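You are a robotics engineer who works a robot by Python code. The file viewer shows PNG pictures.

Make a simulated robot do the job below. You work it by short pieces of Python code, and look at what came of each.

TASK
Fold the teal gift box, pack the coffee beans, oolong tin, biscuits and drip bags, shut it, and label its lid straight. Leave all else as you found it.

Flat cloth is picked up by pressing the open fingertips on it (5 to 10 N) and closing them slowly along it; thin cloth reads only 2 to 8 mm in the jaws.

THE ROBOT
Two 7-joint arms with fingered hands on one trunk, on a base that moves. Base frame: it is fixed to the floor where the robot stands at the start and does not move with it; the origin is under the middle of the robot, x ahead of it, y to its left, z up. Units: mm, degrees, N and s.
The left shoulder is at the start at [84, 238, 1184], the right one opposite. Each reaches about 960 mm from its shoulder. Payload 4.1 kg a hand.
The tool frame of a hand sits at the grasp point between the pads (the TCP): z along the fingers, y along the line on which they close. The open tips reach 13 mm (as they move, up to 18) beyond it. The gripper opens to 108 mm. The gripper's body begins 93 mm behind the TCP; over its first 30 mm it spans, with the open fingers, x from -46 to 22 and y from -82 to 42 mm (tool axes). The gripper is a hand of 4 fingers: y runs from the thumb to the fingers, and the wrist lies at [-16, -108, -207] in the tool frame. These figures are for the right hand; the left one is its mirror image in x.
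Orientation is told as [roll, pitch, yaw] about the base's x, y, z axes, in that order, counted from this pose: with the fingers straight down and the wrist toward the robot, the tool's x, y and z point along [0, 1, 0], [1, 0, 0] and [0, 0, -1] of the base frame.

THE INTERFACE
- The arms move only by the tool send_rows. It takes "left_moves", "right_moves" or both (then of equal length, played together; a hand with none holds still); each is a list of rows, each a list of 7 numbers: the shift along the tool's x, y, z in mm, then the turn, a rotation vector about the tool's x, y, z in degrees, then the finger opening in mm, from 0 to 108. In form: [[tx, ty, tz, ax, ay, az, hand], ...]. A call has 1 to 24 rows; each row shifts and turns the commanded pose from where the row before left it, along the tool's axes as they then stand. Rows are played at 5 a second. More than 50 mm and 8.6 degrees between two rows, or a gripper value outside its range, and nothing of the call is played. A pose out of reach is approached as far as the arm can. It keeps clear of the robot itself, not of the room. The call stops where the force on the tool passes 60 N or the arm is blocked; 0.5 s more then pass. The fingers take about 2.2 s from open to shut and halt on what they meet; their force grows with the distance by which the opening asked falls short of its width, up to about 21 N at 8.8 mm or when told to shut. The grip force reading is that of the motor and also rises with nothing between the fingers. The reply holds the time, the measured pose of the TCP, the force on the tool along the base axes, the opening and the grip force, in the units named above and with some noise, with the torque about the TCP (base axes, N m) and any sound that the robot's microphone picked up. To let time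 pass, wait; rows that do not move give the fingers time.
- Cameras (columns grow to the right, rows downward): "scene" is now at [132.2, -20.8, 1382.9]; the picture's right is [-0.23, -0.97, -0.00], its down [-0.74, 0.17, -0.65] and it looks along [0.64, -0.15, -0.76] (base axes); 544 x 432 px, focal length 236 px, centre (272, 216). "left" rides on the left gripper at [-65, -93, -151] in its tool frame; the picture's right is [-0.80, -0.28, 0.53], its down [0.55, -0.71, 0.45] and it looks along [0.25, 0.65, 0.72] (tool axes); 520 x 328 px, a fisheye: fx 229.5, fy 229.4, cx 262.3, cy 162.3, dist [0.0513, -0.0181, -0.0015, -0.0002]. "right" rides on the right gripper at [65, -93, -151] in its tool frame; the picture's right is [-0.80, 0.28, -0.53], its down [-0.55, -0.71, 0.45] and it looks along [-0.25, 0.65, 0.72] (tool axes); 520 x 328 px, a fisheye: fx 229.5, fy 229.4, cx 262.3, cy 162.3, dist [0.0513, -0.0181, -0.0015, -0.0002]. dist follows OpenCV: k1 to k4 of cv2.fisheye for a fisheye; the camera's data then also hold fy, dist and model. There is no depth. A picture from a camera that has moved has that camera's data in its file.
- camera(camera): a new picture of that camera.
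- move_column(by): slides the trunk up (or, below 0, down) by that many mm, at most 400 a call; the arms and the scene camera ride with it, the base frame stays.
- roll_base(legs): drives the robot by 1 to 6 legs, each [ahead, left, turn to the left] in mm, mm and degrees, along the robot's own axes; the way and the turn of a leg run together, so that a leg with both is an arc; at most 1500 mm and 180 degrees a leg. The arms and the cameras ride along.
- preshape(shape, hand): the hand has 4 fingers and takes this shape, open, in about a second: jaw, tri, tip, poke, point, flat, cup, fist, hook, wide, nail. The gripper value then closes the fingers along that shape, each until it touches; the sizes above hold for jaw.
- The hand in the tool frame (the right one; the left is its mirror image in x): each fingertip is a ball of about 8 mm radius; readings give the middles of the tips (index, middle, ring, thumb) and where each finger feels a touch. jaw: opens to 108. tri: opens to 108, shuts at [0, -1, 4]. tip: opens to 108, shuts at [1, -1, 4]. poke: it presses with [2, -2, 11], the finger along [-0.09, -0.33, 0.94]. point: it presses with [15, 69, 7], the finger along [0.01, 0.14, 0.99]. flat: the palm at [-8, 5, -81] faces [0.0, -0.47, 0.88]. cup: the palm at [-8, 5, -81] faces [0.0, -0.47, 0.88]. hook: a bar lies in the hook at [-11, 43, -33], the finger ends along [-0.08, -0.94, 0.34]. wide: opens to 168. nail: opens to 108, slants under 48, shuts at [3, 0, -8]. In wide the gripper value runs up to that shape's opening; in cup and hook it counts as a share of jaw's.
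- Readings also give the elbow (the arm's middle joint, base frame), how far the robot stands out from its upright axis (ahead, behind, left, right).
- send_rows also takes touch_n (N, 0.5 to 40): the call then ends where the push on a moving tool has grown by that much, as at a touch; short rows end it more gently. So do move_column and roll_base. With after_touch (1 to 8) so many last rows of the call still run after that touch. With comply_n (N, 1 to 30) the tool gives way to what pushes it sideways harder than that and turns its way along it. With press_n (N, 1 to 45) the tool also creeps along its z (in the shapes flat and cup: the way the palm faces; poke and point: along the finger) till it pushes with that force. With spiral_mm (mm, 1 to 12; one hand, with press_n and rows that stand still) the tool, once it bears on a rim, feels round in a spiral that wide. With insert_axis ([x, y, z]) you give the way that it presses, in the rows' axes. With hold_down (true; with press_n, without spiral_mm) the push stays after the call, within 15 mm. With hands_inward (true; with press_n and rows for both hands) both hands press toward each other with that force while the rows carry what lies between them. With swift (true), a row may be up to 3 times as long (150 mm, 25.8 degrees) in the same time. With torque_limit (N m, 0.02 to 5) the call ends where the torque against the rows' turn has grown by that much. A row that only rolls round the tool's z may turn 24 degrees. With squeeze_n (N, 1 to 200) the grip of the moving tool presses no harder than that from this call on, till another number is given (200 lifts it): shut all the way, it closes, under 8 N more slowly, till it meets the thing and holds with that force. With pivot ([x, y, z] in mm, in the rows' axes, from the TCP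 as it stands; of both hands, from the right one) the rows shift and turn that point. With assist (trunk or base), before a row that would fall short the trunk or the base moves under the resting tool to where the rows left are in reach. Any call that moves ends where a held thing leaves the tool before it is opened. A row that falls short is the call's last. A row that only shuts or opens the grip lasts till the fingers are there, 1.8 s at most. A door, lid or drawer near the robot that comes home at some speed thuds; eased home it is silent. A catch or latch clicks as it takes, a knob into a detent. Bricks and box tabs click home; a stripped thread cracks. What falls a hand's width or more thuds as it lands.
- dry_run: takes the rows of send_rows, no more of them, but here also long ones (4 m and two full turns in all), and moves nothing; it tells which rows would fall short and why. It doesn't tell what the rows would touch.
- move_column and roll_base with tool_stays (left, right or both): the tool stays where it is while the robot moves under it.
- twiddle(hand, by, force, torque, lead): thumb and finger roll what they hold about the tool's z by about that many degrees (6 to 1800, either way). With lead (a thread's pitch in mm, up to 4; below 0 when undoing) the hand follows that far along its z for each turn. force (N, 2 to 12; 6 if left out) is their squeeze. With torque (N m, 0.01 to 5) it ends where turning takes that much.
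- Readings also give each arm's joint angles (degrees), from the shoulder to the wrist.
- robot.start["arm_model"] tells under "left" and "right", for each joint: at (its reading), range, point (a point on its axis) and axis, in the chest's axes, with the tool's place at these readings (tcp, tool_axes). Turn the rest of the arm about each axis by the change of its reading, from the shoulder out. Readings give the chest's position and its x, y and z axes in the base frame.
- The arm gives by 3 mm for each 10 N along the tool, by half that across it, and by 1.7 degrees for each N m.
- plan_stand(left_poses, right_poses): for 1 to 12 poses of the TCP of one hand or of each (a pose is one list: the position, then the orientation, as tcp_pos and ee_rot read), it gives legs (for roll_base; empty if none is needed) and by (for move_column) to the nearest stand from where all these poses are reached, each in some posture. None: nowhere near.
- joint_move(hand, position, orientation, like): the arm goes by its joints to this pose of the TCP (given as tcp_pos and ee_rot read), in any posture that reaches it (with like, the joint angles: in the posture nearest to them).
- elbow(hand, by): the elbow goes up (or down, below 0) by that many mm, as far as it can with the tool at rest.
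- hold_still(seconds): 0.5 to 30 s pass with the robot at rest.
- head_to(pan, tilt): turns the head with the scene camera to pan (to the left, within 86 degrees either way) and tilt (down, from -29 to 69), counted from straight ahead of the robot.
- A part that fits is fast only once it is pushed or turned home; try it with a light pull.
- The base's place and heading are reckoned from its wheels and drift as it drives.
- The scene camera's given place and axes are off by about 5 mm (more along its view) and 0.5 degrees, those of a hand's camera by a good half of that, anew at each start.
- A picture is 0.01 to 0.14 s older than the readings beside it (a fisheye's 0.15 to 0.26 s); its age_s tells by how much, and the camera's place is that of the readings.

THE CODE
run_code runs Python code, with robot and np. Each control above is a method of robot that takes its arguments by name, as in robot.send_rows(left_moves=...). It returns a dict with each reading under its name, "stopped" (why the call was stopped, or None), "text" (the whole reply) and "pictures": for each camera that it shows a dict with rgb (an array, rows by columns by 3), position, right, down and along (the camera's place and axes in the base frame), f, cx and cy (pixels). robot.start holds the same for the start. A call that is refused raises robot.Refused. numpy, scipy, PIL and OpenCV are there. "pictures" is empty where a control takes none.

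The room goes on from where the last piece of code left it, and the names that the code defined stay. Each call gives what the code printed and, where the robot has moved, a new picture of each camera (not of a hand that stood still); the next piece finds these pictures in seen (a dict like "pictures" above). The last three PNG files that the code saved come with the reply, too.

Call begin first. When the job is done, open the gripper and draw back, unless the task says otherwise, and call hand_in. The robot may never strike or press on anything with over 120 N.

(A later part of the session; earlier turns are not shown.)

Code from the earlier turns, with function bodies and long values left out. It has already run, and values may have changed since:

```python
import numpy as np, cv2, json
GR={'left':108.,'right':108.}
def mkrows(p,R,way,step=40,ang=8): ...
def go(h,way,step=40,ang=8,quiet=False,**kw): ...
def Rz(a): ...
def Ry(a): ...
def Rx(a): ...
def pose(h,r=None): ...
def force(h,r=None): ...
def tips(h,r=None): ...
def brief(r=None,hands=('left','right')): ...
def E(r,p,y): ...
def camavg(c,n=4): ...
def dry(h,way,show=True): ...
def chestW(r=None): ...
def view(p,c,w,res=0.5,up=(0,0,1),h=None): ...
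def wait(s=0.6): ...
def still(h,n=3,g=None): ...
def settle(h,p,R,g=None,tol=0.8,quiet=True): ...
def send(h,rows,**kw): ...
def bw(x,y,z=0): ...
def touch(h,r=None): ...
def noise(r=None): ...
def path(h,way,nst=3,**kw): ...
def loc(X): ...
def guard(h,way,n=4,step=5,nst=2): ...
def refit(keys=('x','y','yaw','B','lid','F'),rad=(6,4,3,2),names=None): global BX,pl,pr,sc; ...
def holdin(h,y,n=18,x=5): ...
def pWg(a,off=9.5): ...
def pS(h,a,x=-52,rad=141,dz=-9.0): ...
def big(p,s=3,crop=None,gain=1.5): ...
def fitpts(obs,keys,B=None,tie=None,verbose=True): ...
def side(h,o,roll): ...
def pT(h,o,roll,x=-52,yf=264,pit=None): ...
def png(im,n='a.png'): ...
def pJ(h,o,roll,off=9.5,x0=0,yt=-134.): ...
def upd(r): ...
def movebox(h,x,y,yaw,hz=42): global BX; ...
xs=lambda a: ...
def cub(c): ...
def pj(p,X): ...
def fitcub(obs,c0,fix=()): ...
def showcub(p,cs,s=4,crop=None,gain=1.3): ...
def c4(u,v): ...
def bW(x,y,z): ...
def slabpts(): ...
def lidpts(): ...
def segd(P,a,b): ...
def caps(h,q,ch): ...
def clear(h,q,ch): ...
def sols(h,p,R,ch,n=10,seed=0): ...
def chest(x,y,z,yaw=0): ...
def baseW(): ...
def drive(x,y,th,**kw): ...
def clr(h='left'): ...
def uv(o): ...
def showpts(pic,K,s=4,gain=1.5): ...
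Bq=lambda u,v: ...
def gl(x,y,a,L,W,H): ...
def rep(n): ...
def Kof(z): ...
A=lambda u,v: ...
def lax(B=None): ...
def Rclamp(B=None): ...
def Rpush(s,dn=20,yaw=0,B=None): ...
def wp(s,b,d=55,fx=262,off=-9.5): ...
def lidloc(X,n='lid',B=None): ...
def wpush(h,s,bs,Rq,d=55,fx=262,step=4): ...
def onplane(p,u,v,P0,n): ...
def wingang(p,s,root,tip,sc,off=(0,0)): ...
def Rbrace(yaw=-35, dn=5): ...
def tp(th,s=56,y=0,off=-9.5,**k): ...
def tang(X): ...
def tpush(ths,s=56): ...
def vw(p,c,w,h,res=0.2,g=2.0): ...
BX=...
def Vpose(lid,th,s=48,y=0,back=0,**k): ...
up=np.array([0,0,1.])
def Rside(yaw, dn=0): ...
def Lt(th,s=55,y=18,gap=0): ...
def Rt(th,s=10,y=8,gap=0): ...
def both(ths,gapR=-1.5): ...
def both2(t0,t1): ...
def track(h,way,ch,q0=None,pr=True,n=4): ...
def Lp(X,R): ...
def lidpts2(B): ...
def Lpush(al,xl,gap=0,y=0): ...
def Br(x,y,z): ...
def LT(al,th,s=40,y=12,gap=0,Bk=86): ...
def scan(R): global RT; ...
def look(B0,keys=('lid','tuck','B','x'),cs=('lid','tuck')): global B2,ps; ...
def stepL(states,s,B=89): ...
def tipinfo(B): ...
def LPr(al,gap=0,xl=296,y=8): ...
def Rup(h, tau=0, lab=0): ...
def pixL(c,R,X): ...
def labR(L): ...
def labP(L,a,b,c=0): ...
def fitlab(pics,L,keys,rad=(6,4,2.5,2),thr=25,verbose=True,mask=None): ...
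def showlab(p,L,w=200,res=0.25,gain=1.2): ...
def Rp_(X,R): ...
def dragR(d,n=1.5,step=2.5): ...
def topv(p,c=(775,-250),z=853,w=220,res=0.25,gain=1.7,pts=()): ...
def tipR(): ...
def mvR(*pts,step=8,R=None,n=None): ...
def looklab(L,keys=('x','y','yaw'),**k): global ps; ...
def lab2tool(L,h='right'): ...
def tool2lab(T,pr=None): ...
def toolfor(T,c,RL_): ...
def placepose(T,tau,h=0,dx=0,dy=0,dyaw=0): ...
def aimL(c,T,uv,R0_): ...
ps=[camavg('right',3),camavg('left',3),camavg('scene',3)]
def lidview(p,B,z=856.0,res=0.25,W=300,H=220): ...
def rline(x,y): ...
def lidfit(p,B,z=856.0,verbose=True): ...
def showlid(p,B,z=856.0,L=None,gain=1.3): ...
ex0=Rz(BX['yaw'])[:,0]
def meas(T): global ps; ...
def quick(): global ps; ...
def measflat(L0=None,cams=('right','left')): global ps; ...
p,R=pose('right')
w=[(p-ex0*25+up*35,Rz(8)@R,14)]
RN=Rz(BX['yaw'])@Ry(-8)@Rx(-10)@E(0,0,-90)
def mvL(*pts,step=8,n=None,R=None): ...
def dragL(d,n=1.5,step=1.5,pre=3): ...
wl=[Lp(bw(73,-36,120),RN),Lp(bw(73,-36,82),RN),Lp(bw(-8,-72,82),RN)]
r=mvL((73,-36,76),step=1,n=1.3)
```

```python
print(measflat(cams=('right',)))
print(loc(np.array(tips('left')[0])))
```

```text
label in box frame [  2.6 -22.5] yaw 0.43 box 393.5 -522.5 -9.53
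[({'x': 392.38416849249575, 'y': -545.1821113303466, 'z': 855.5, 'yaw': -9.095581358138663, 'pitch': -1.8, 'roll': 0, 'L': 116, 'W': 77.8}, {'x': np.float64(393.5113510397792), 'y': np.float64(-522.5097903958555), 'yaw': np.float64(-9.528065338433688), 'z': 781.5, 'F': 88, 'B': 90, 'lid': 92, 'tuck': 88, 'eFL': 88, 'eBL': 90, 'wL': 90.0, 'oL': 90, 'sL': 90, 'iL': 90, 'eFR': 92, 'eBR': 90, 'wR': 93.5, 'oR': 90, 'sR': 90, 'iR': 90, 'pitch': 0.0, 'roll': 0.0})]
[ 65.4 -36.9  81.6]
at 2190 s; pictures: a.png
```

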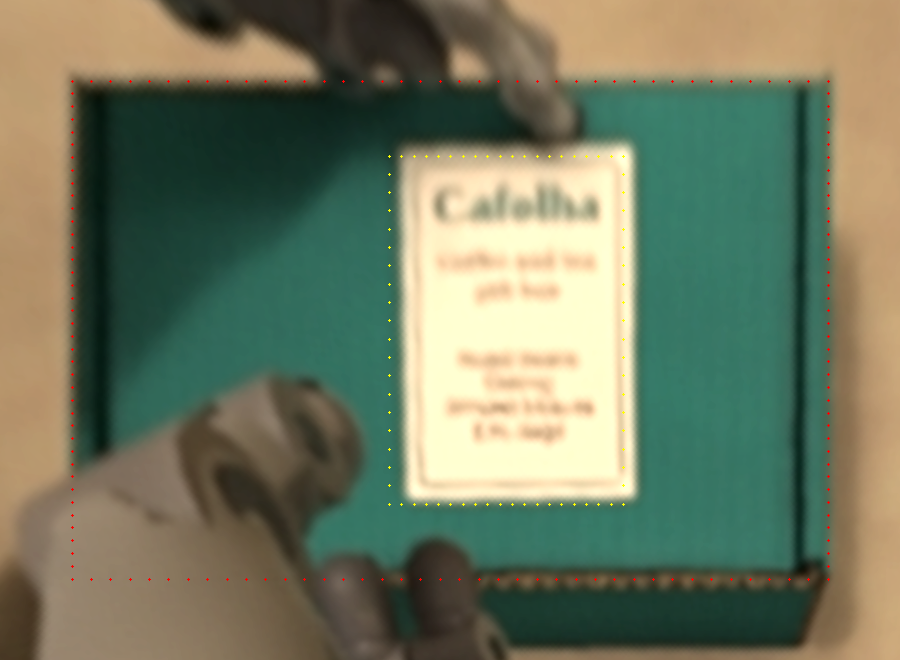

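```python
r=dragL([-2.2,0,0])
q=loc(tips('left')[0])
mvL((q[0]+3,q[1],q[2]+4),(q[0]+5,q[1],q[2]+25),step=5)
print(loc(tips('left')[0]))
o=measflat(cams=('right',))
```

```text
None [ 63.1 -39.   82.6] [ 0.6 -0.   0.2] left_touch: [[-16.0, 67.2, 5.4], -, -, -]
[ 67.3 -37.9 106.4]
label in box frame [ -0.2 -22.3] yaw -0.46 box 393.6 -522.5 -9.52
at 2193 s; pictures: scene, left, a.png
```

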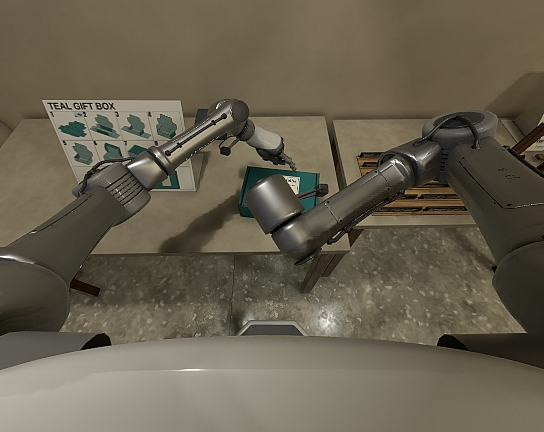

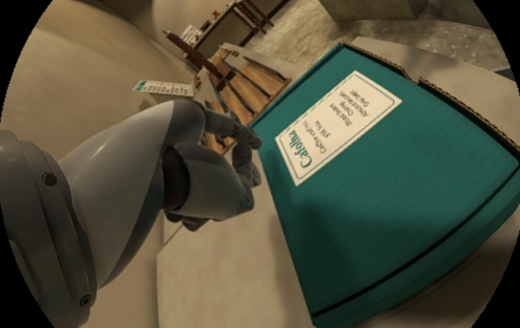

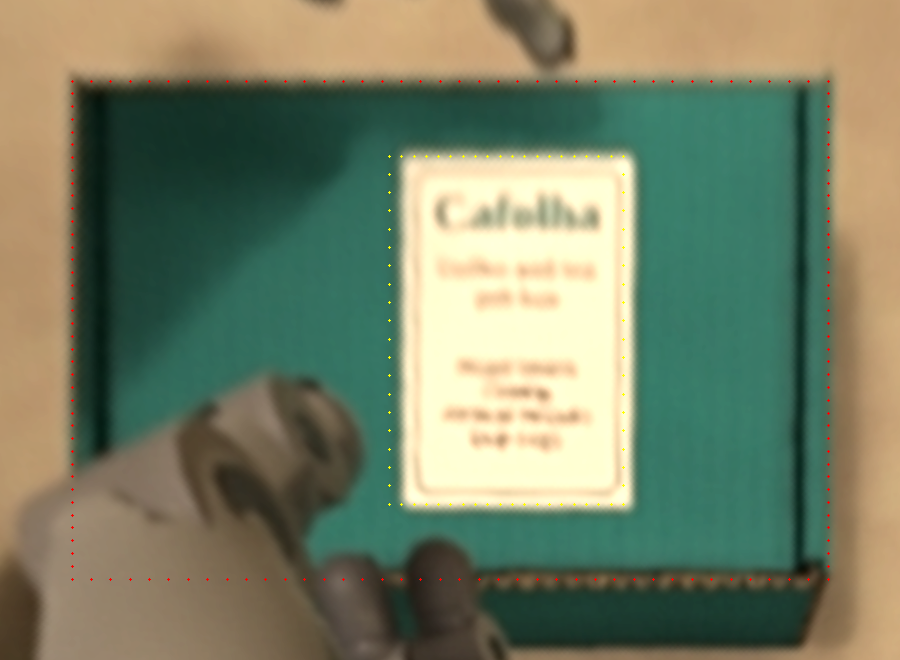

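```python
mvL((10,-73,106),step=12)
mvL((10,-73,90),step=6)
r=mvL((10,-73,76),step=2,n=1.0)
print(loc(tips('left')[0]),force('left').round(1),touch('left'))
r=dragL([0,4,0])
o=measflat(cams=('right',))
```

```text
STOP stopped in row 7 (left hand): the force on the tool changed by as much as was asked; the commanded pose now lies on the row's line, as far along as the tool got
[ 11.7 -73.1  80.5] [0.1 0.5 0.5] left_touch: [[-16.4, 66.9, 5.8], -, -, -]
None [ 11.9 -69.5  80.6] [ 0.2 -0.5  1.5] left_touch: [[-15.4, 66.3, 6.1], -, -, -]
label in box frame [ -0.2 -21.8] yaw -0.3 box 393.6 -522.9 -9.61
at 2200 s; pictures: scene, left, a.png
```

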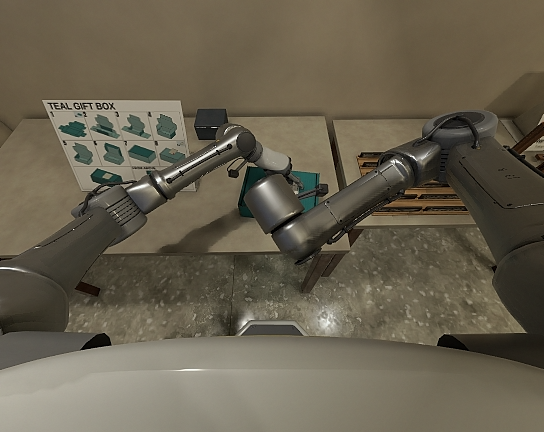

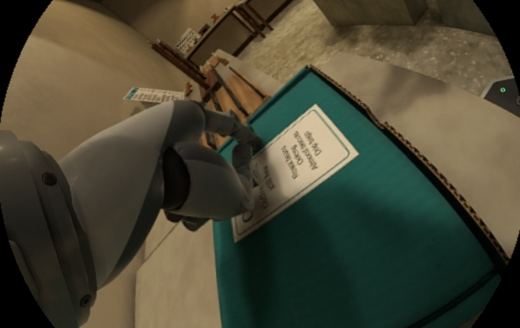

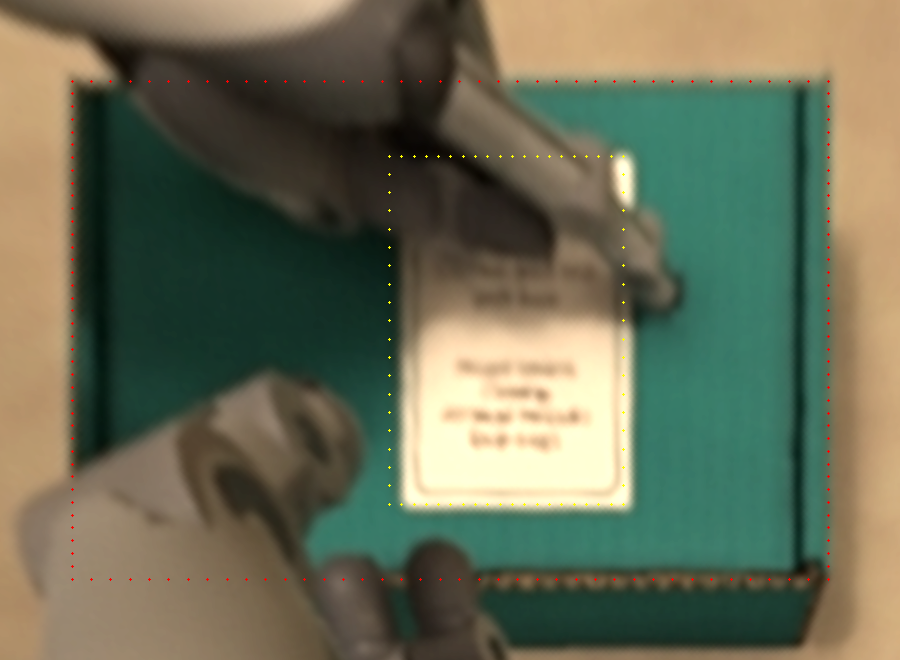

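```python
r=dragL([0,3,0])
o=measflat(cams=('right',))
r=dragL([0,2,0])
o=measflat(cams=('right',))
```

```text
None [ 12.4 -66.4  81.3] [-0.5 -0.6  1.4] left_touch: [[-15.2, 67.4, 6.5], -, -, -]
label in box frame [ -0.4 -21. ] yaw -0.18 box 393.7 -523.7 -9.71
None [ 11.7 -63.9  81.4] [-0.8 -1.7  1.5] left_touch: [[-14.8, 65.6, 5.7], -, -, -]
label in box frame [ -0.5 -21. ] yaw -0.06 box 393.7 -522.8 -9.43
at 2203 s; pictures: scene, left, a.png
```

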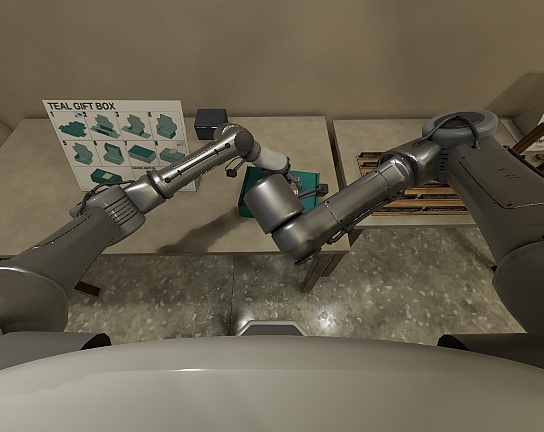

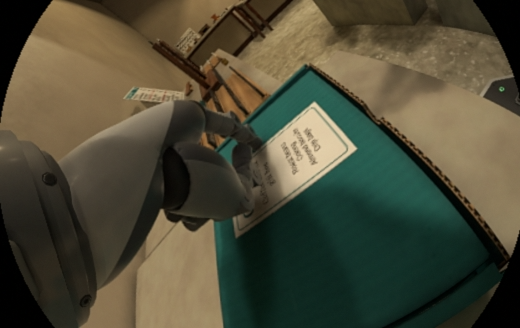

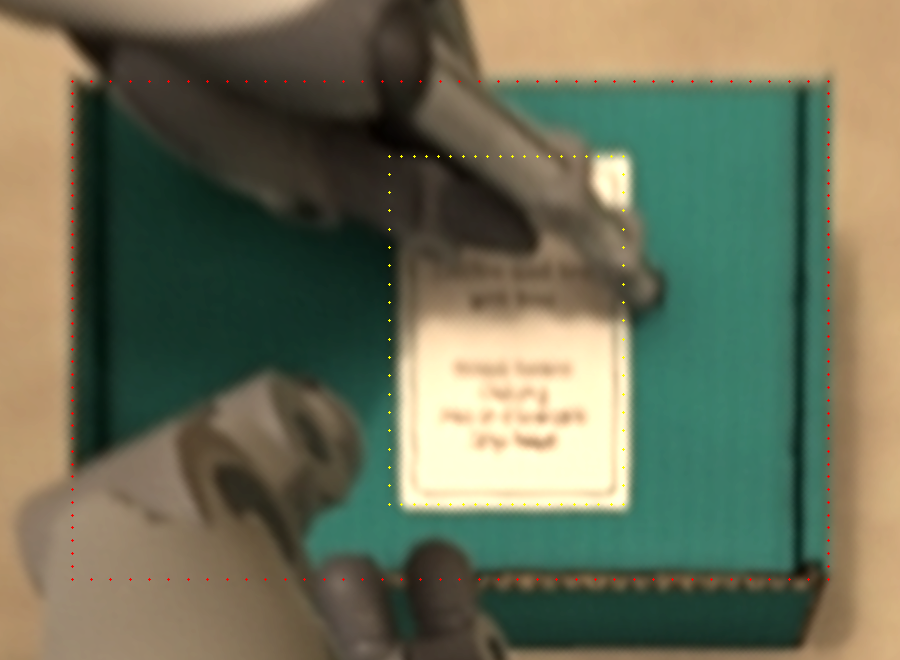

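```python
r=dragL([0,2.0,0],n=1.2)
q=loc(tips('left')[0])
mvL((q[0],q[1]-3,q[2]+4),(q[0],q[1]-4,q[2]+25),step=5)
mvL((75,-60,115),step=12)
print(loc(tips('left')[0]))
o=measflat(cams=('right','left'))
```

```text
None [ 11.3 -62.   81.1] [ 0.9 -0.5 -0.1] left_touch: [[-15.4, 65.3, 6.0], -, -, -]
[ 73.7 -60.5 112.8]
label in box frame [ -0.6 -19.7] yaw 0.72 box 393.4 -522.5 -9.53
label in box frame [ -0.3 -20.5] yaw 1.19 box 397.4 -522.7 -10.02
at 2208 s; pictures: scene, left, a.png
```

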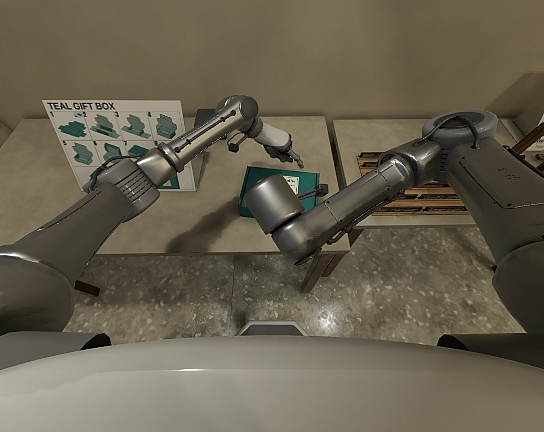

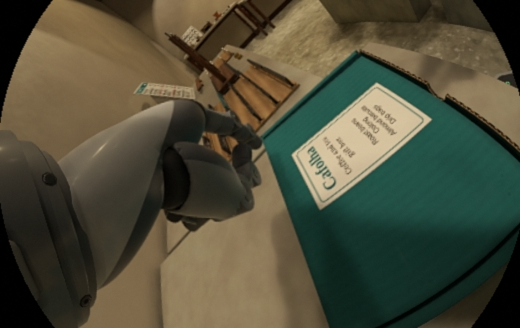

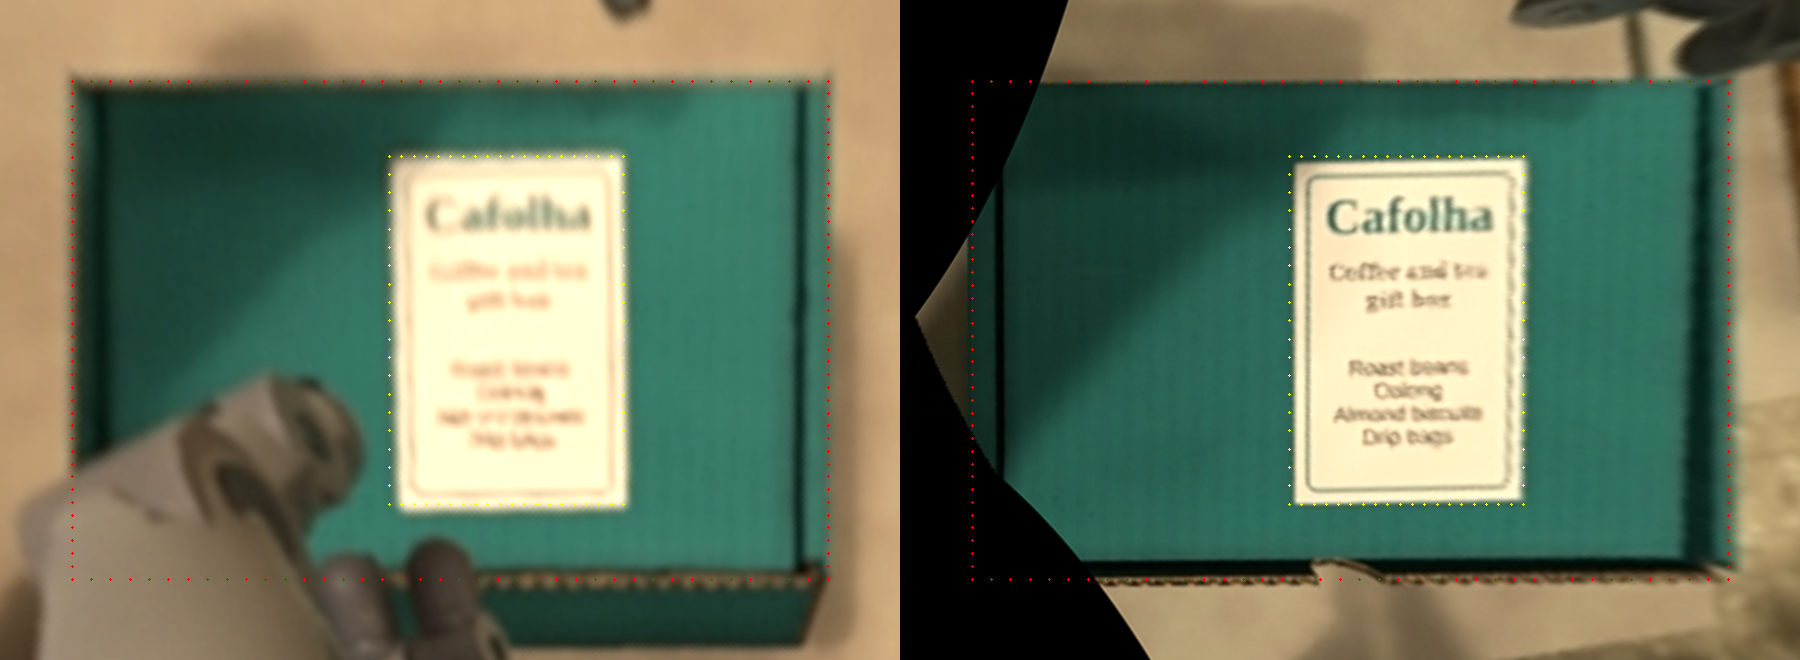

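```python
mvL((-28,-70,106),step=12)
mvL((-28,-70,89),step=6)
r=mvL((-28,-70,75),step=2,n=1.0)
q=loc(tips('left')[0]); print(q,force('left').round(1),touch('left'))
r=dragL([0,-64-q[1],0],n=1.2)
q=loc(tips('left')[0])
r=dragL([0,-61.6-q[1],0],n=1.2,step=0.8)
q=loc(tips('left')[0])
mvL((q[0],q[1]-3,q[2]+4),(q[0],q[1]-4,q[2]+25),step=5)
mvL((75,-60,115),step=12)
print(loc(tips('left')[0]))
o=measflat(cams=('right','left'))
```

```text
STOP stopped in row 8 (left hand): the force on the tool changed by as much as was asked; the commanded pose now lies on the row's line, as far along as the tool got
[-29.4 -71.1  78.9] [ 0.2 -0.3 -0.4] left_touch: [[-15.5, 67.2, 6.0], -, -, -]
None [-27.6 -64.   79.3] [ 0.6 -1.3  1.9] left_touch: [[-15.0, 67.7, 5.9], -, -, -]
None [-28.  -60.4  78.6] [0.3 0.1 2.9] left_touch: [[-15.2, 65.3, 7.9], -, -, -]
[ 76.1 -57.3 113.5]
label in box frame [ -0.7 -17.3] yaw 0.59 box 393.5 -522.4 -9.59
label in box frame [ -1.7 -18. ] yaw 1.22 box 397.0 -522.0 -10.05
at 2222 s; pictures: scene, a.png
```

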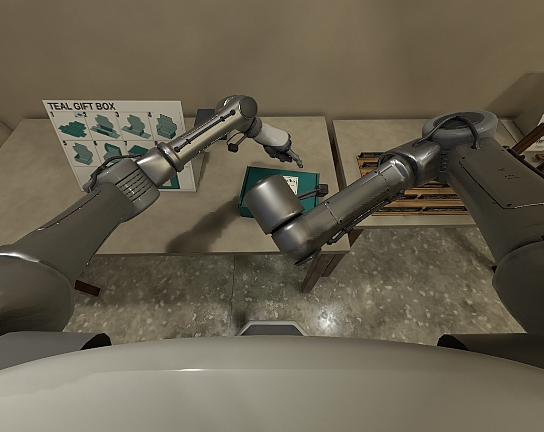

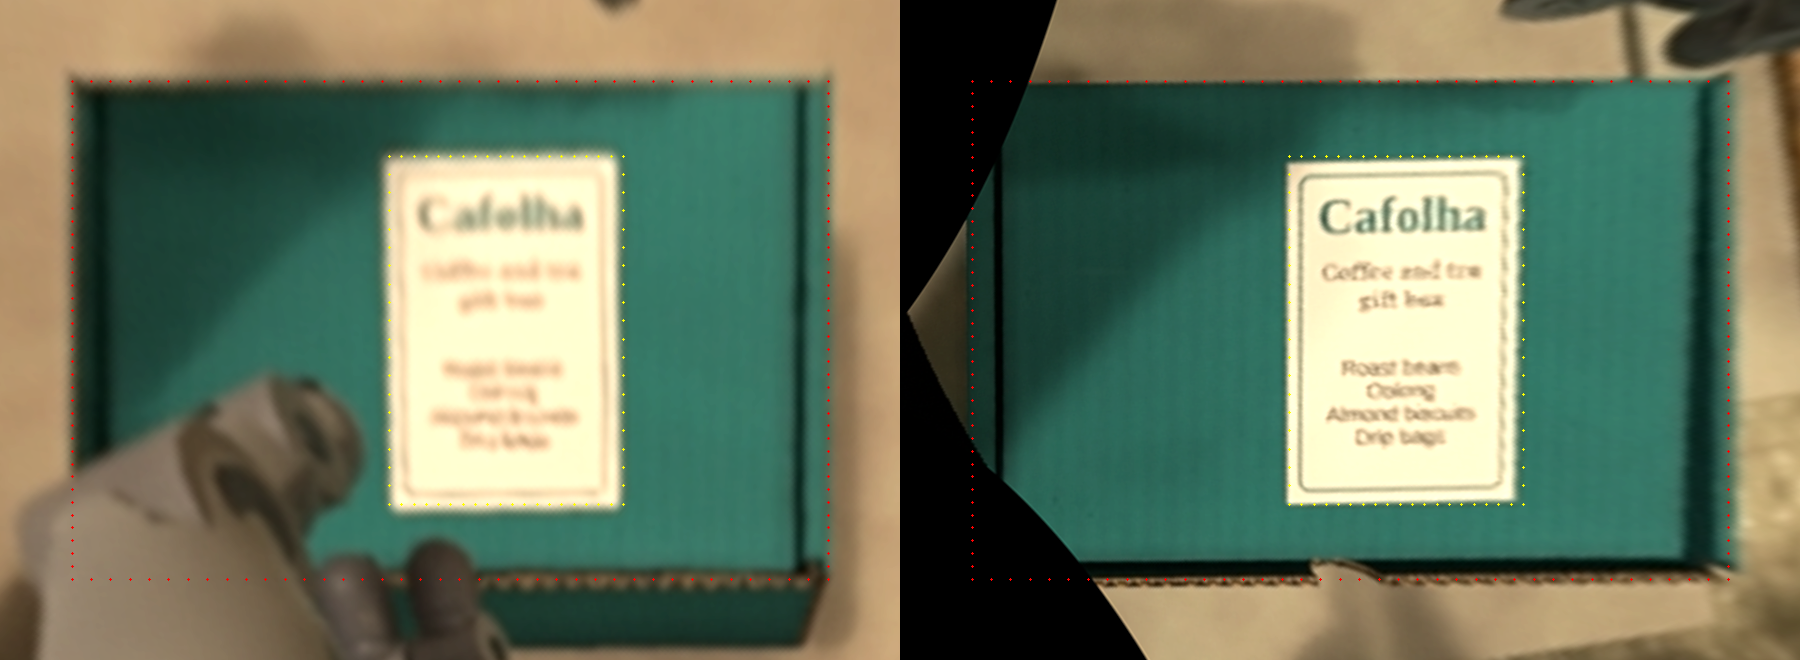

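```python
Lr,Br=o[0]
def labonly():
    p=camavg('right',3)
    L=fitlab([p],dict(Lr),['x','y','yaw'],rad=(4,2,1.5),verbose=False,thr=40)
    d=Rz(-Br['yaw'])@np.array([L['x']-Br['x'],L['y']-Br['y'],0]); print('label',d[:2].round(2),round(L['yaw']-Br['yaw'],2))
    png(showlid(p,Br),'a.png'); return d,L['yaw']-Br['yaw']
labonly()
mvL((46,34,106),step=12)
mvL((46,34,91),step=6)
r=mvL((46,34,77),step=2,n=1.0)
q=loc(tips('left')[0]); print(q,force('left').round(1),touch('left'))
d0,y0=labonly()
for k in range(6):
    r=dragL([0,-1.5,0],n=1.2,step=0.8)
    d,y=labonly()
    if d[1]<d0[1]-0.6 or y<y0-0.35: break
```

```text
label [ -0.66 -17.32] 0.59
STOP stopped in row 8 (left hand): the force on the tool changed by as much as was asked; the commanded pose now lies on the row's line, as far along as the tool got
[45.4 31.9 82.9] [-0.4  0.3  0.8] left_touch: [[-15.8, 67.1, 5.9], -, -, -]
label [ -0.46 -17.52] 0.47
None [45.3 32.6 80.9] [0.8 0.8 0.5] left_touch: [[-15.5, 66.3, 5.4], -, -, -]
label [ -0.45 -17.49] 0.47
None [45.2 30.7 81.9] [-0.4  1.1  1.4] left_touch: [[-14.9, 66.6, 5.5], -, -, -]
label [ -0.46 -17.48] 0.53
None [47.1 29.3 80.2] [-0.4  1.8  1. ] left_touch: [[-15.9, 66.5, 6.2], -, -, -]
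label [ -0.52 -17.6 ] 0.53
None [45.5 27.8 80.9] [0.5 0.2 1.4] left_touch: [[-15.9, 66.3, 5.8], -, -, -]
label [ -0.45 -17.43] 0.53
None [45.6 27.5 81.4] [0.4 1.4 2.3] left_touch: [[-16.3, 66.7, 5.4], -, -, -]
label [ -0.57 -17.28] 0.56
None [44.7 26.  79.7] [0.4 0.6 1.4] left_touch: [[-15.4, 65.8, 6.0], -, -, -]
label [ -0.44 -17.45] 0.56
at 2237 s; pictures: scene, left, a.png
```

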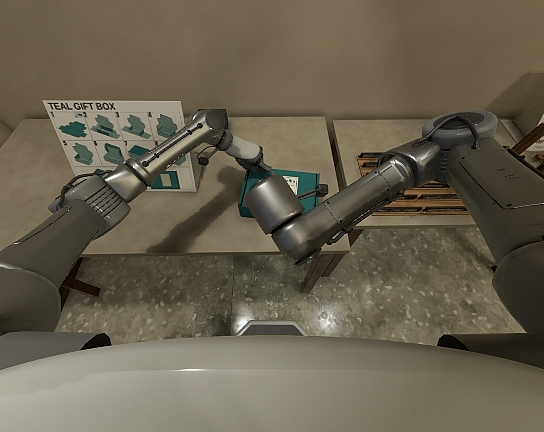

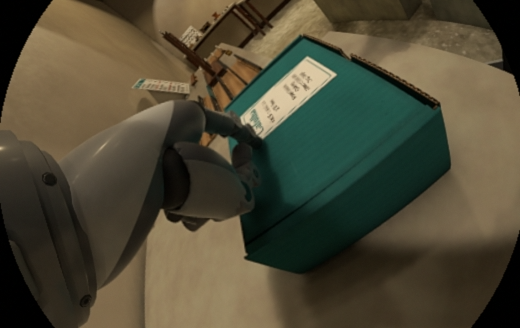

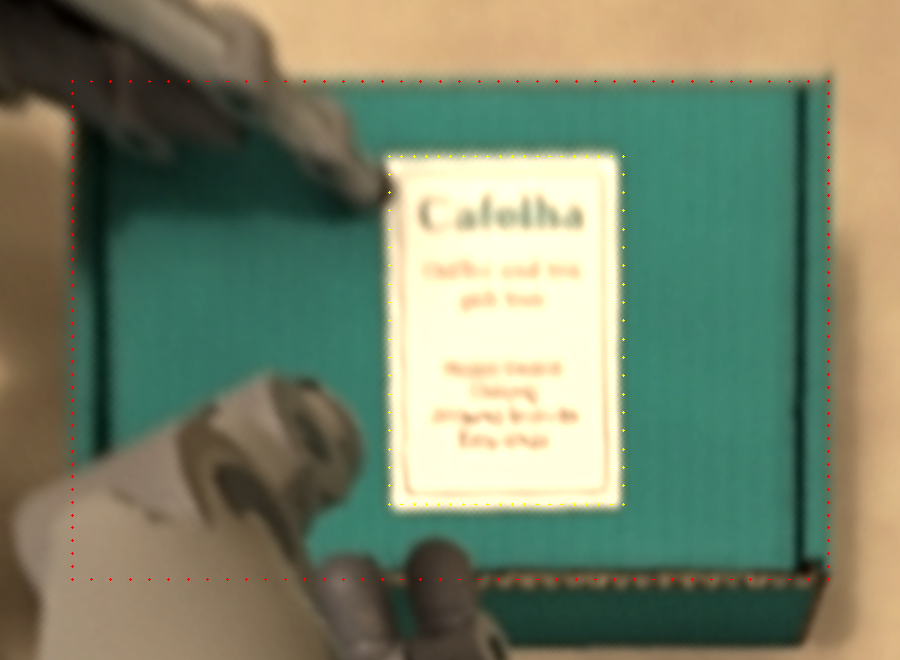

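```python
for k in range(4):
    r=dragL([0,-1.3,0],n=1.2,step=0.8)
    d,y=labonly()
    if d[1]<-18.1 or y<0.1: break
```

```text
None [45.4 22.3 80.3] [-0.   0.5  1.2] left_touch: [[-15.7, 66.9, 6.1], -, -, -]
label [ -1.05 -19.16] -0.47
at 2239 s; pictures: scene, left, a.png
```

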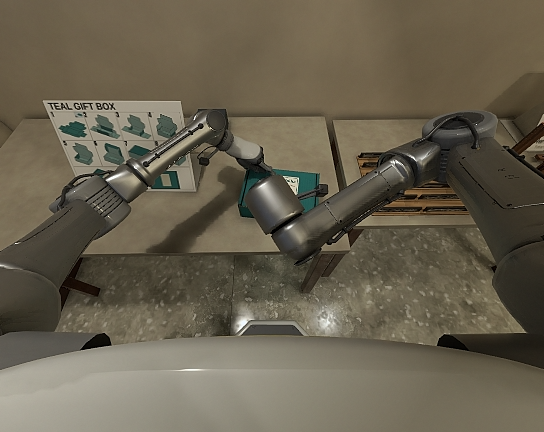

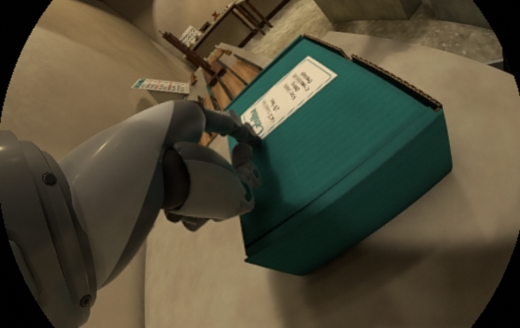

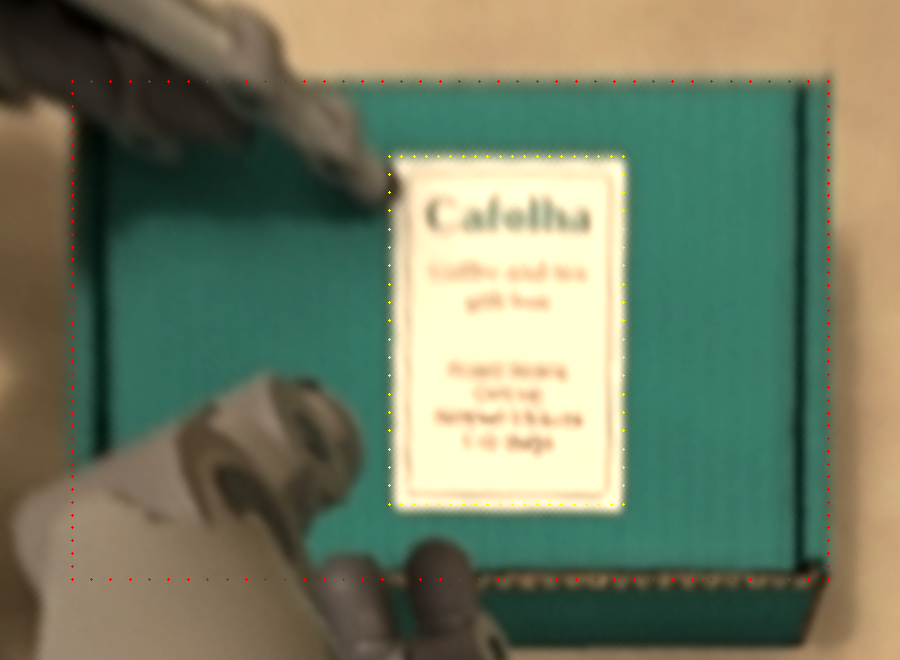

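```python
q=loc(tips('left')[0])
mvL((q[0],q[1]+3,q[2]+4),(q[0],q[1]+4,q[2]+25),step=5)
mvL((75,-58,115),step=12)
print(loc(tips('left')[0]))
o=measflat(cams=('right','left'))
```

```text
[ 76.6 -57.5 113.4]
label in box frame [ -1.1 -19.2] yaw -0.55 box 393.6 -522.3 -9.54
label in box frame [ -0.  -20.2] yaw 0.1 box 396.4 -521.3 -10.15
at 2242 s; pictures: scene, left, a.png
```

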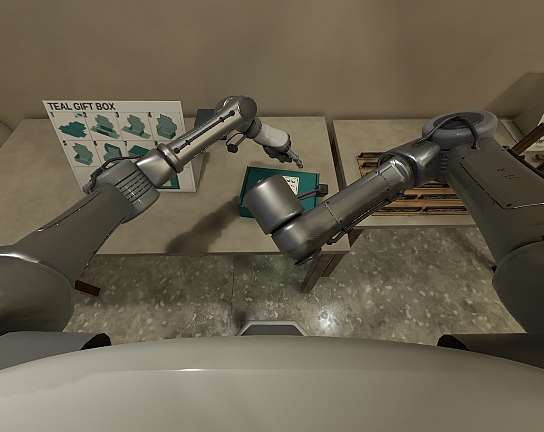

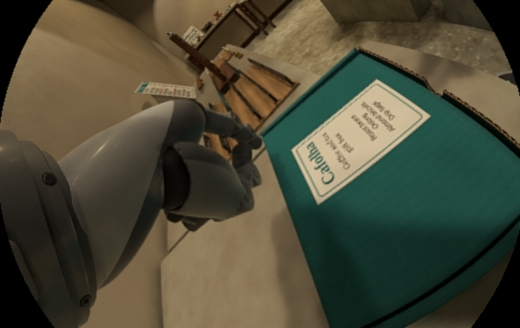

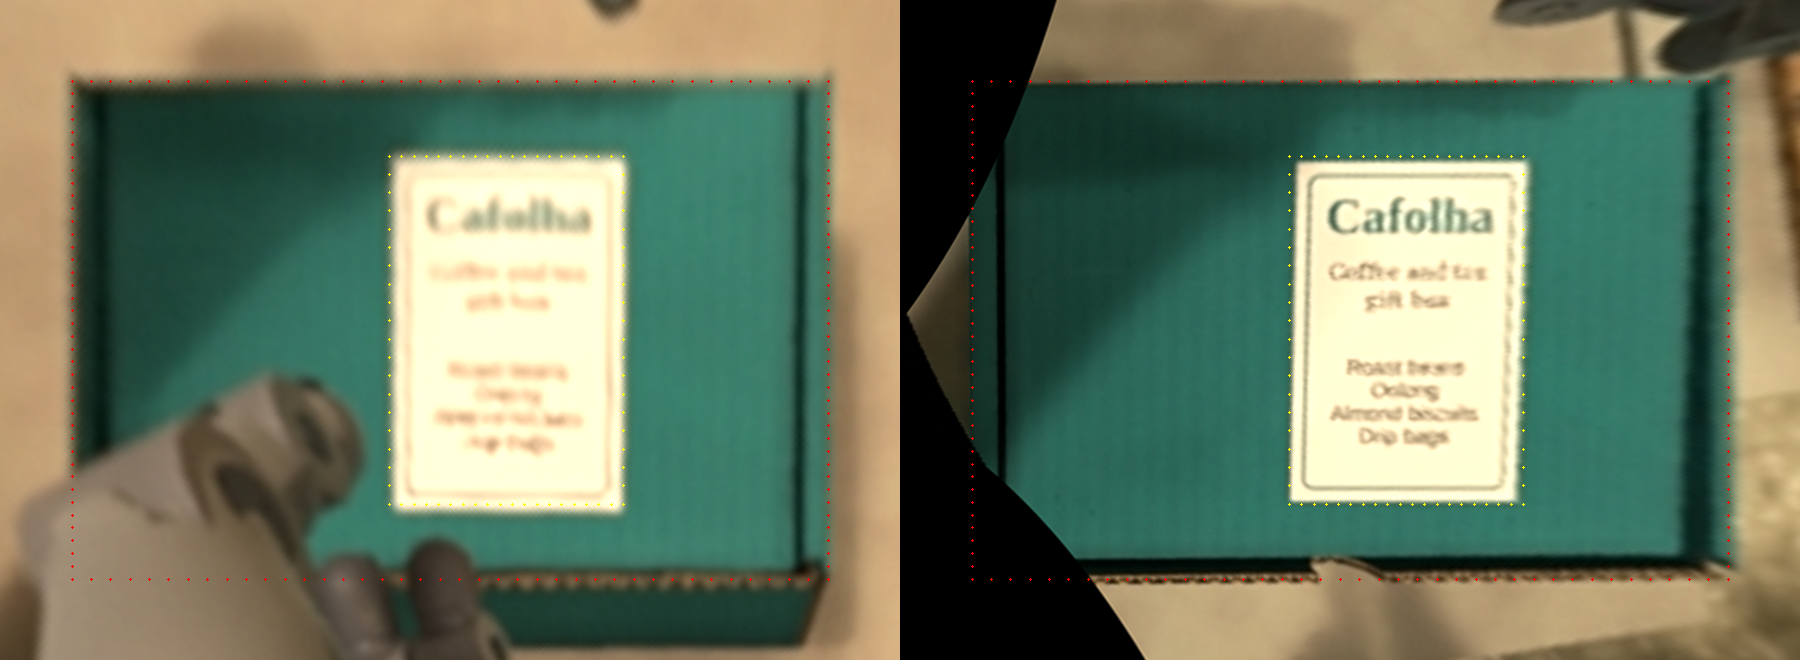

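```python
import os,glob
print(os.getcwd(),[(f,os.path.getsize(f)) for f in glob.glob('*')])
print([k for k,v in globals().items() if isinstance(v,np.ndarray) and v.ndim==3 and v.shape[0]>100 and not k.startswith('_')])
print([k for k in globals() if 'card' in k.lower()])
```

```text
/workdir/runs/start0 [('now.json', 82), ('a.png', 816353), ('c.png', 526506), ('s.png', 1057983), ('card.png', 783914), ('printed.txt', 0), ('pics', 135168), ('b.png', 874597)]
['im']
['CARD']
at 2242 s; pictures: none, as the robot has not moved
```

View /workdir/runs/start0/card.png

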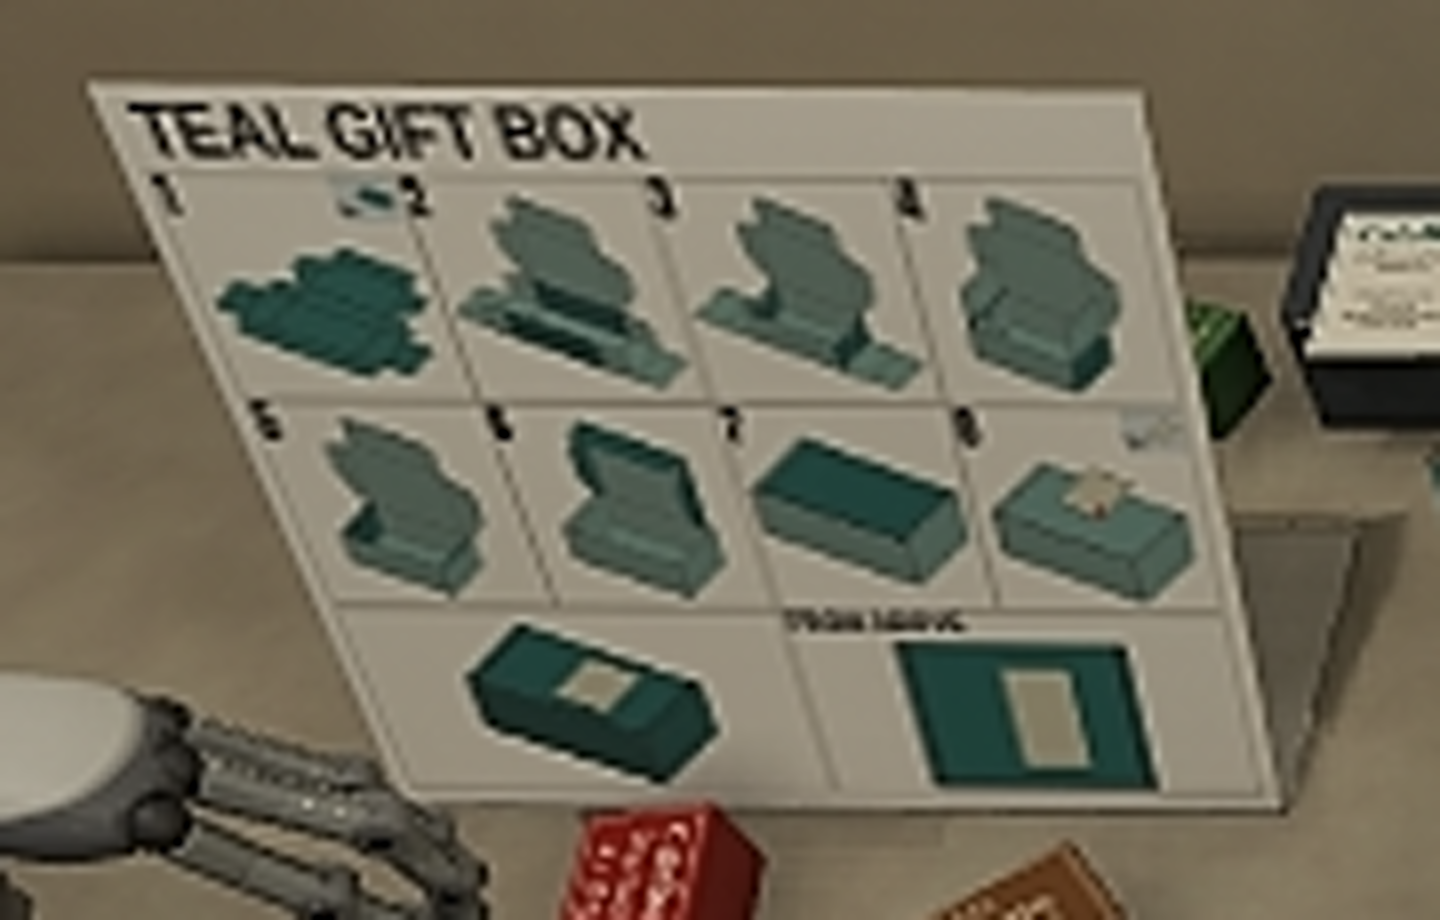

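```python
Lr,Br=o[0]
def pressL(x,y,n=6,hold=6,lift=14,meas=False):
    zl=81.0+x*0.03
    q=loc(tips('left')[0])
    mvL((x,y,zl+lift),step=12)
    mvL((x,y,zl+6),step=6)
    p,R=pose('left')
    r=guard('left',[Lp(bw(x,y,zl-6),RN)],n=1.0,step=2,nst=0)
    q1=loc(tips('left')[0])
    p,R=pose('left'); ax=[float(v) for v in R.T@np.array([0,0,-1.])]
    r=send('left',still('left',hold),press_n=n,insert_axis=ax); noise(r)
    q2=loc(tips('left')[0])
    print('touch',q1,'pressed',q2,force('left').round(1),r['stopped'],touch('left'))
    if meas: labonly()
    p,R=pose('left')
    path('left',[(p+np.array([0,0,8.]),R,108)],step=3,nst=0)
    mvL((x,y,zl+lift+2),step=6)
    return r
r=pressL(-2,-20,n=6,hold=10,meas=True)
labonly()
print(r['text'])
```

```text
STOP stopped in row 6 (left hand): the force on the tool changed by as much as was asked; the commanded pose now lies on the row's line, as far along as the tool got
touch [ -1.  -20.3  80. ] pressed [ -1.8 -20.8  79.4] [0.6 1.1 7.4] None left_touch: [[-15.2, 66.5, 5.3], -, -, -]
label [ -1.64 -19.43] -0.52
label [ -1.47 -19.4 ] -0.51
time: 2249.4
left_tcp_pos: [552.0, -323.6, 850.4]
left_ee_rot: [8.0, -10.7, -82.4]
left_contact_force: [0.2, 1.2, 7.4]
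left_mean force: [0.1, 0.76, 4.47]
left_ft_torque: [-0.46, 0.05, 0.0]
left_gripper_width: 0.4
left_grip_force: 0.2
left_shape: point
left_fingertips: [[-14.2, 67.9, 0.2], [10.4, -8.3, -61.8], [27.8, -10.8, -67.8], [-10.5, 34.3, -28.9]]
left_touch: [[-15.2, 66.5, 5.3], -, -, -]
left_joint angles: [41.7, 29.6, -47.9, 87.9, 84.0, -58.1, -58.6]
left_elbow: [198.3, -59.7, 1068.7]
right_tcp_pos: [425.0, -408.5, 978.3]
right_ee_rot: [10.3, 61.3, -152.9]
right_contact_force: [0.5, 0.3, -1.0]
right_mean force: [-0.08, 0.1, -0.03]
right_ft_torque: [-0.02, 0.03, -0.03]
right_gripper_width: 15.0
right_grip_force: 0.1
right_shape: tri
right_fingertips: [[9.5, 15.3, 4.8], [-10.4, 14.6, 5.5], [-26.9, -7.8, -59.4], [0.5, -15.2, 2.7]]
right_joint angles: [67.9, 28.9, -93.7, 136.8, 40.6, -102.7, -60.8]
right_elbow: [483.5, -703.2, 1188.0]
left joints allow a turn about the tool's z of: [150.0, -80.0]
trunk travel left (down, up): [-808.0, 132.0]
robot x, y, heading: [-35.0, -515.2, 16.2]
stands out: [678.0, 289.0, 457.0, 403.0]
chest position: [-30.4, -513.1, 1302.3]
chest axes: [[0.96, 0.28, -0.0036], [-0.28, 0.96, -0.0005], [0.0033, 0.0015, 1.0]]
head pan, tilt: [0.1, 60.0]
at 2252 s; pictures: scene, left, a.png
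```

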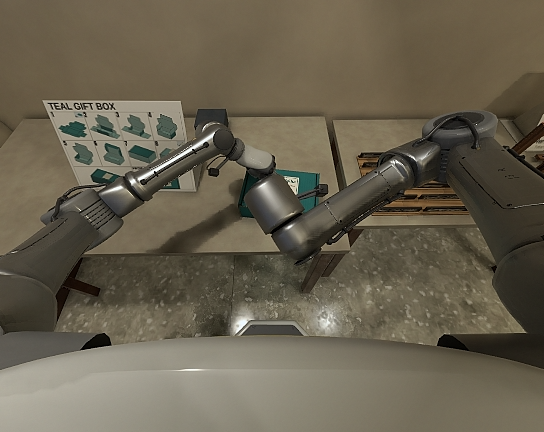

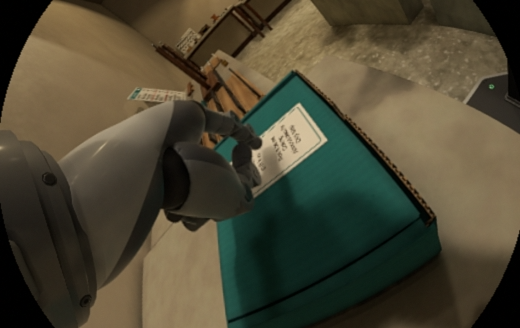

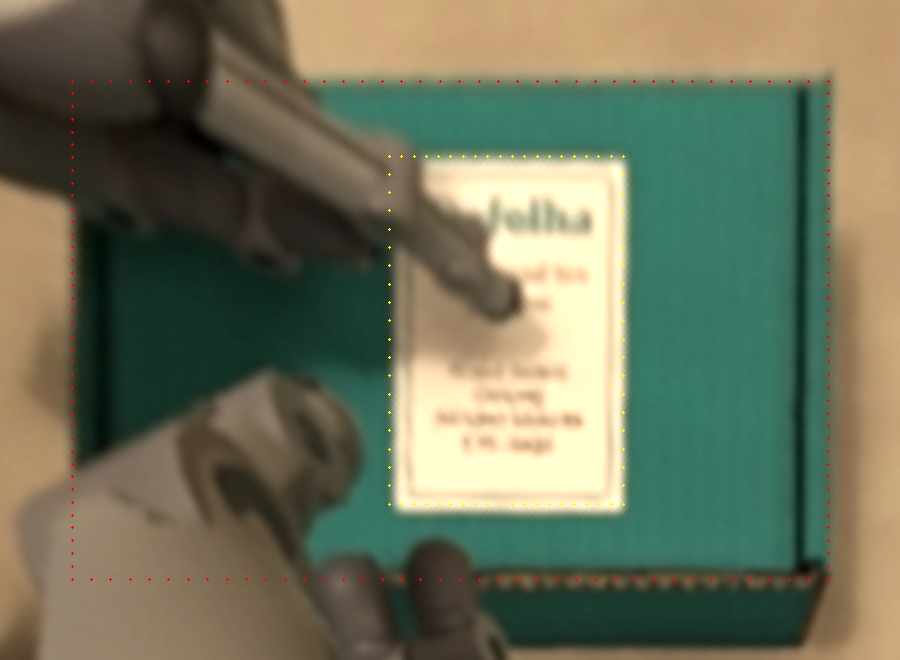

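```python
for (x,y) in [(44,-20),(44,-48),(44,8),(-2,8),(-2,-48)]:
    pressL(x,y,n=7,hold=10)
labonly()
```

```text
STOP stopped in row 6 (left hand): the force on the tool changed by as much as was asked; the commanded pose now lies on the row's line, as far along as the tool got
touch [ 45.  -18.5  82.7] pressed [ 43.5 -20.2  79.6] [0.  1.4 7.3] None left_touch: [[-16.7, 67.6, 5.0], -, -, -]
STOP stopped in row 6 (left hand): the force on the tool changed by as much as was asked; the commanded pose now lies on the row's line, as far along as the tool got
touch [ 44.9 -47.9  82.9] pressed [ 44.4 -49.   80. ] [-0.3  0.2  7.4] None left_touch: [[-16.4, 67.9, 4.3], -, -, -]
STOP stopped in row 6 (left hand): the force on the tool changed by as much as was asked; the commanded pose now lies on the row's line, as far along as the tool got
touch [44.6  8.2 81. ] pressed [43.6  6.8 81.5] [-0.3  0.7  7.5] None left_touch: [[-17.2, 69.4, 4.7], -, -, -]
STOP stopped in row 5 (left hand): the force on the tool changed by as much as was asked; the commanded pose now lies on the row's line, as far along as the tool got
touch [-0.7  7.9 80.8] pressed [-0.3  8.4 80.7] [0.1 0.7 8.4] None left_touch: [[-15.2, 69.6, 4.9], -, -, -]
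STOP stopped in row 6 (left hand): the force on the tool changed by as much as was asked; the commanded pose now lies on the row's line, as far along as the tool got
touch [ -1.7 -48.1  80.7] pressed [ -1.6 -47.6  79.2] [ 0.  -0.2  7.9] None left_touch: [[-15.8, 68.2, 4.6], -, -, -]
label [ -1.59 -19.42] -0.55
at 2292 s; pictures: scene, left, a.png
```

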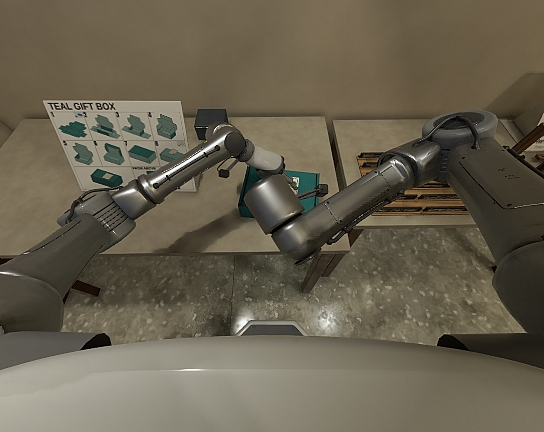

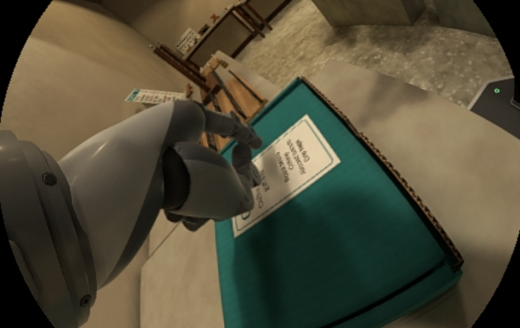

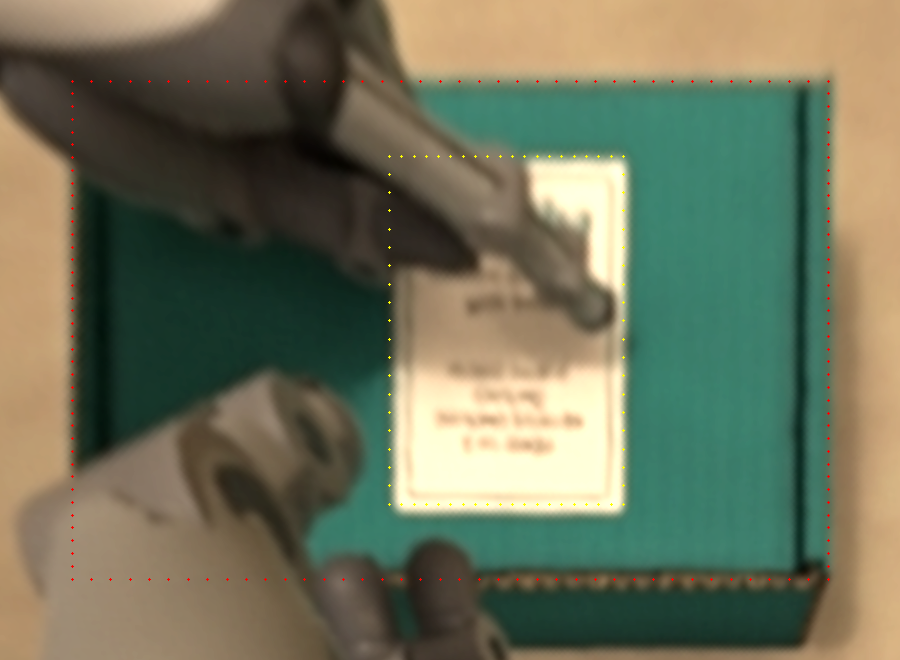

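```python
for (x,y) in [(-26,-20),(-49,-48),(-49,-20),(-49,8)]:
    pressL(x,y,n=6.5,hold=10)
    print(force('right').round(1))
mvL((0,-20,112),(75,-58,115),step=12)
o=measflat(cams=('right','left'))
```

```text
STOP stopped in row 6 (left hand): the force on the tool changed by as much as was asked; the commanded pose now lies on the row's line, as far along as the tool got
touch [-26.9 -19.1  80.6] pressed [-27.7 -20.2  78.3] [ 1.1 -0.3  7.3] None left_touch: [[-16.5, 67.7, 5.3], -, -, -]
[-0.   0.5 -0.2]
STOP stopped in row 6 (left hand): the force on the tool changed by as much as was asked; the commanded pose now lies on the row's line, as far along as the tool got
touch [-50.2 -48.4  78.6] pressed [-50.4 -49.   77.4] [0.4 1.1 6.6] None left_touch: [[-16.3, 68.2, 4.2], -, -, -]
[-0.2 -0.  -0.4]
STOP stopped in row 5 (left hand): the force on the tool changed by as much as was asked; the commanded pose now lies on the row's line, as far along as the tool got
touch [-47.8 -20.9  79.8] pressed [-50.8 -21.7  79.2] [ 0.5 -0.2  5.7] None left_touch: [[-15.9, 67.8, 4.6], -, -, -]
[-0.2  0.1  0.6]
STOP stopped in row 5 (left hand): the force on the tool changed by as much as was asked; the commanded pose now lies on the row's line, as far along as the tool got
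touch [-49.7   6.6  80.1] pressed [-49.5   5.7  77.9] [-0.1 -0.3  6.5] None left_touch: [[-17.5, 69.7, 5.9], -, -, -]
[-0.1 -0.6 -0.7]
label in box frame [ -1.5 -19.3] yaw -0.47 box 393.5 -522.4 -9.58
label in box frame [ -0.8 -20.1] yaw 0.06 box 396.6 -521.9 -10.07
at 2326 s; pictures: scene, left, a.png
```

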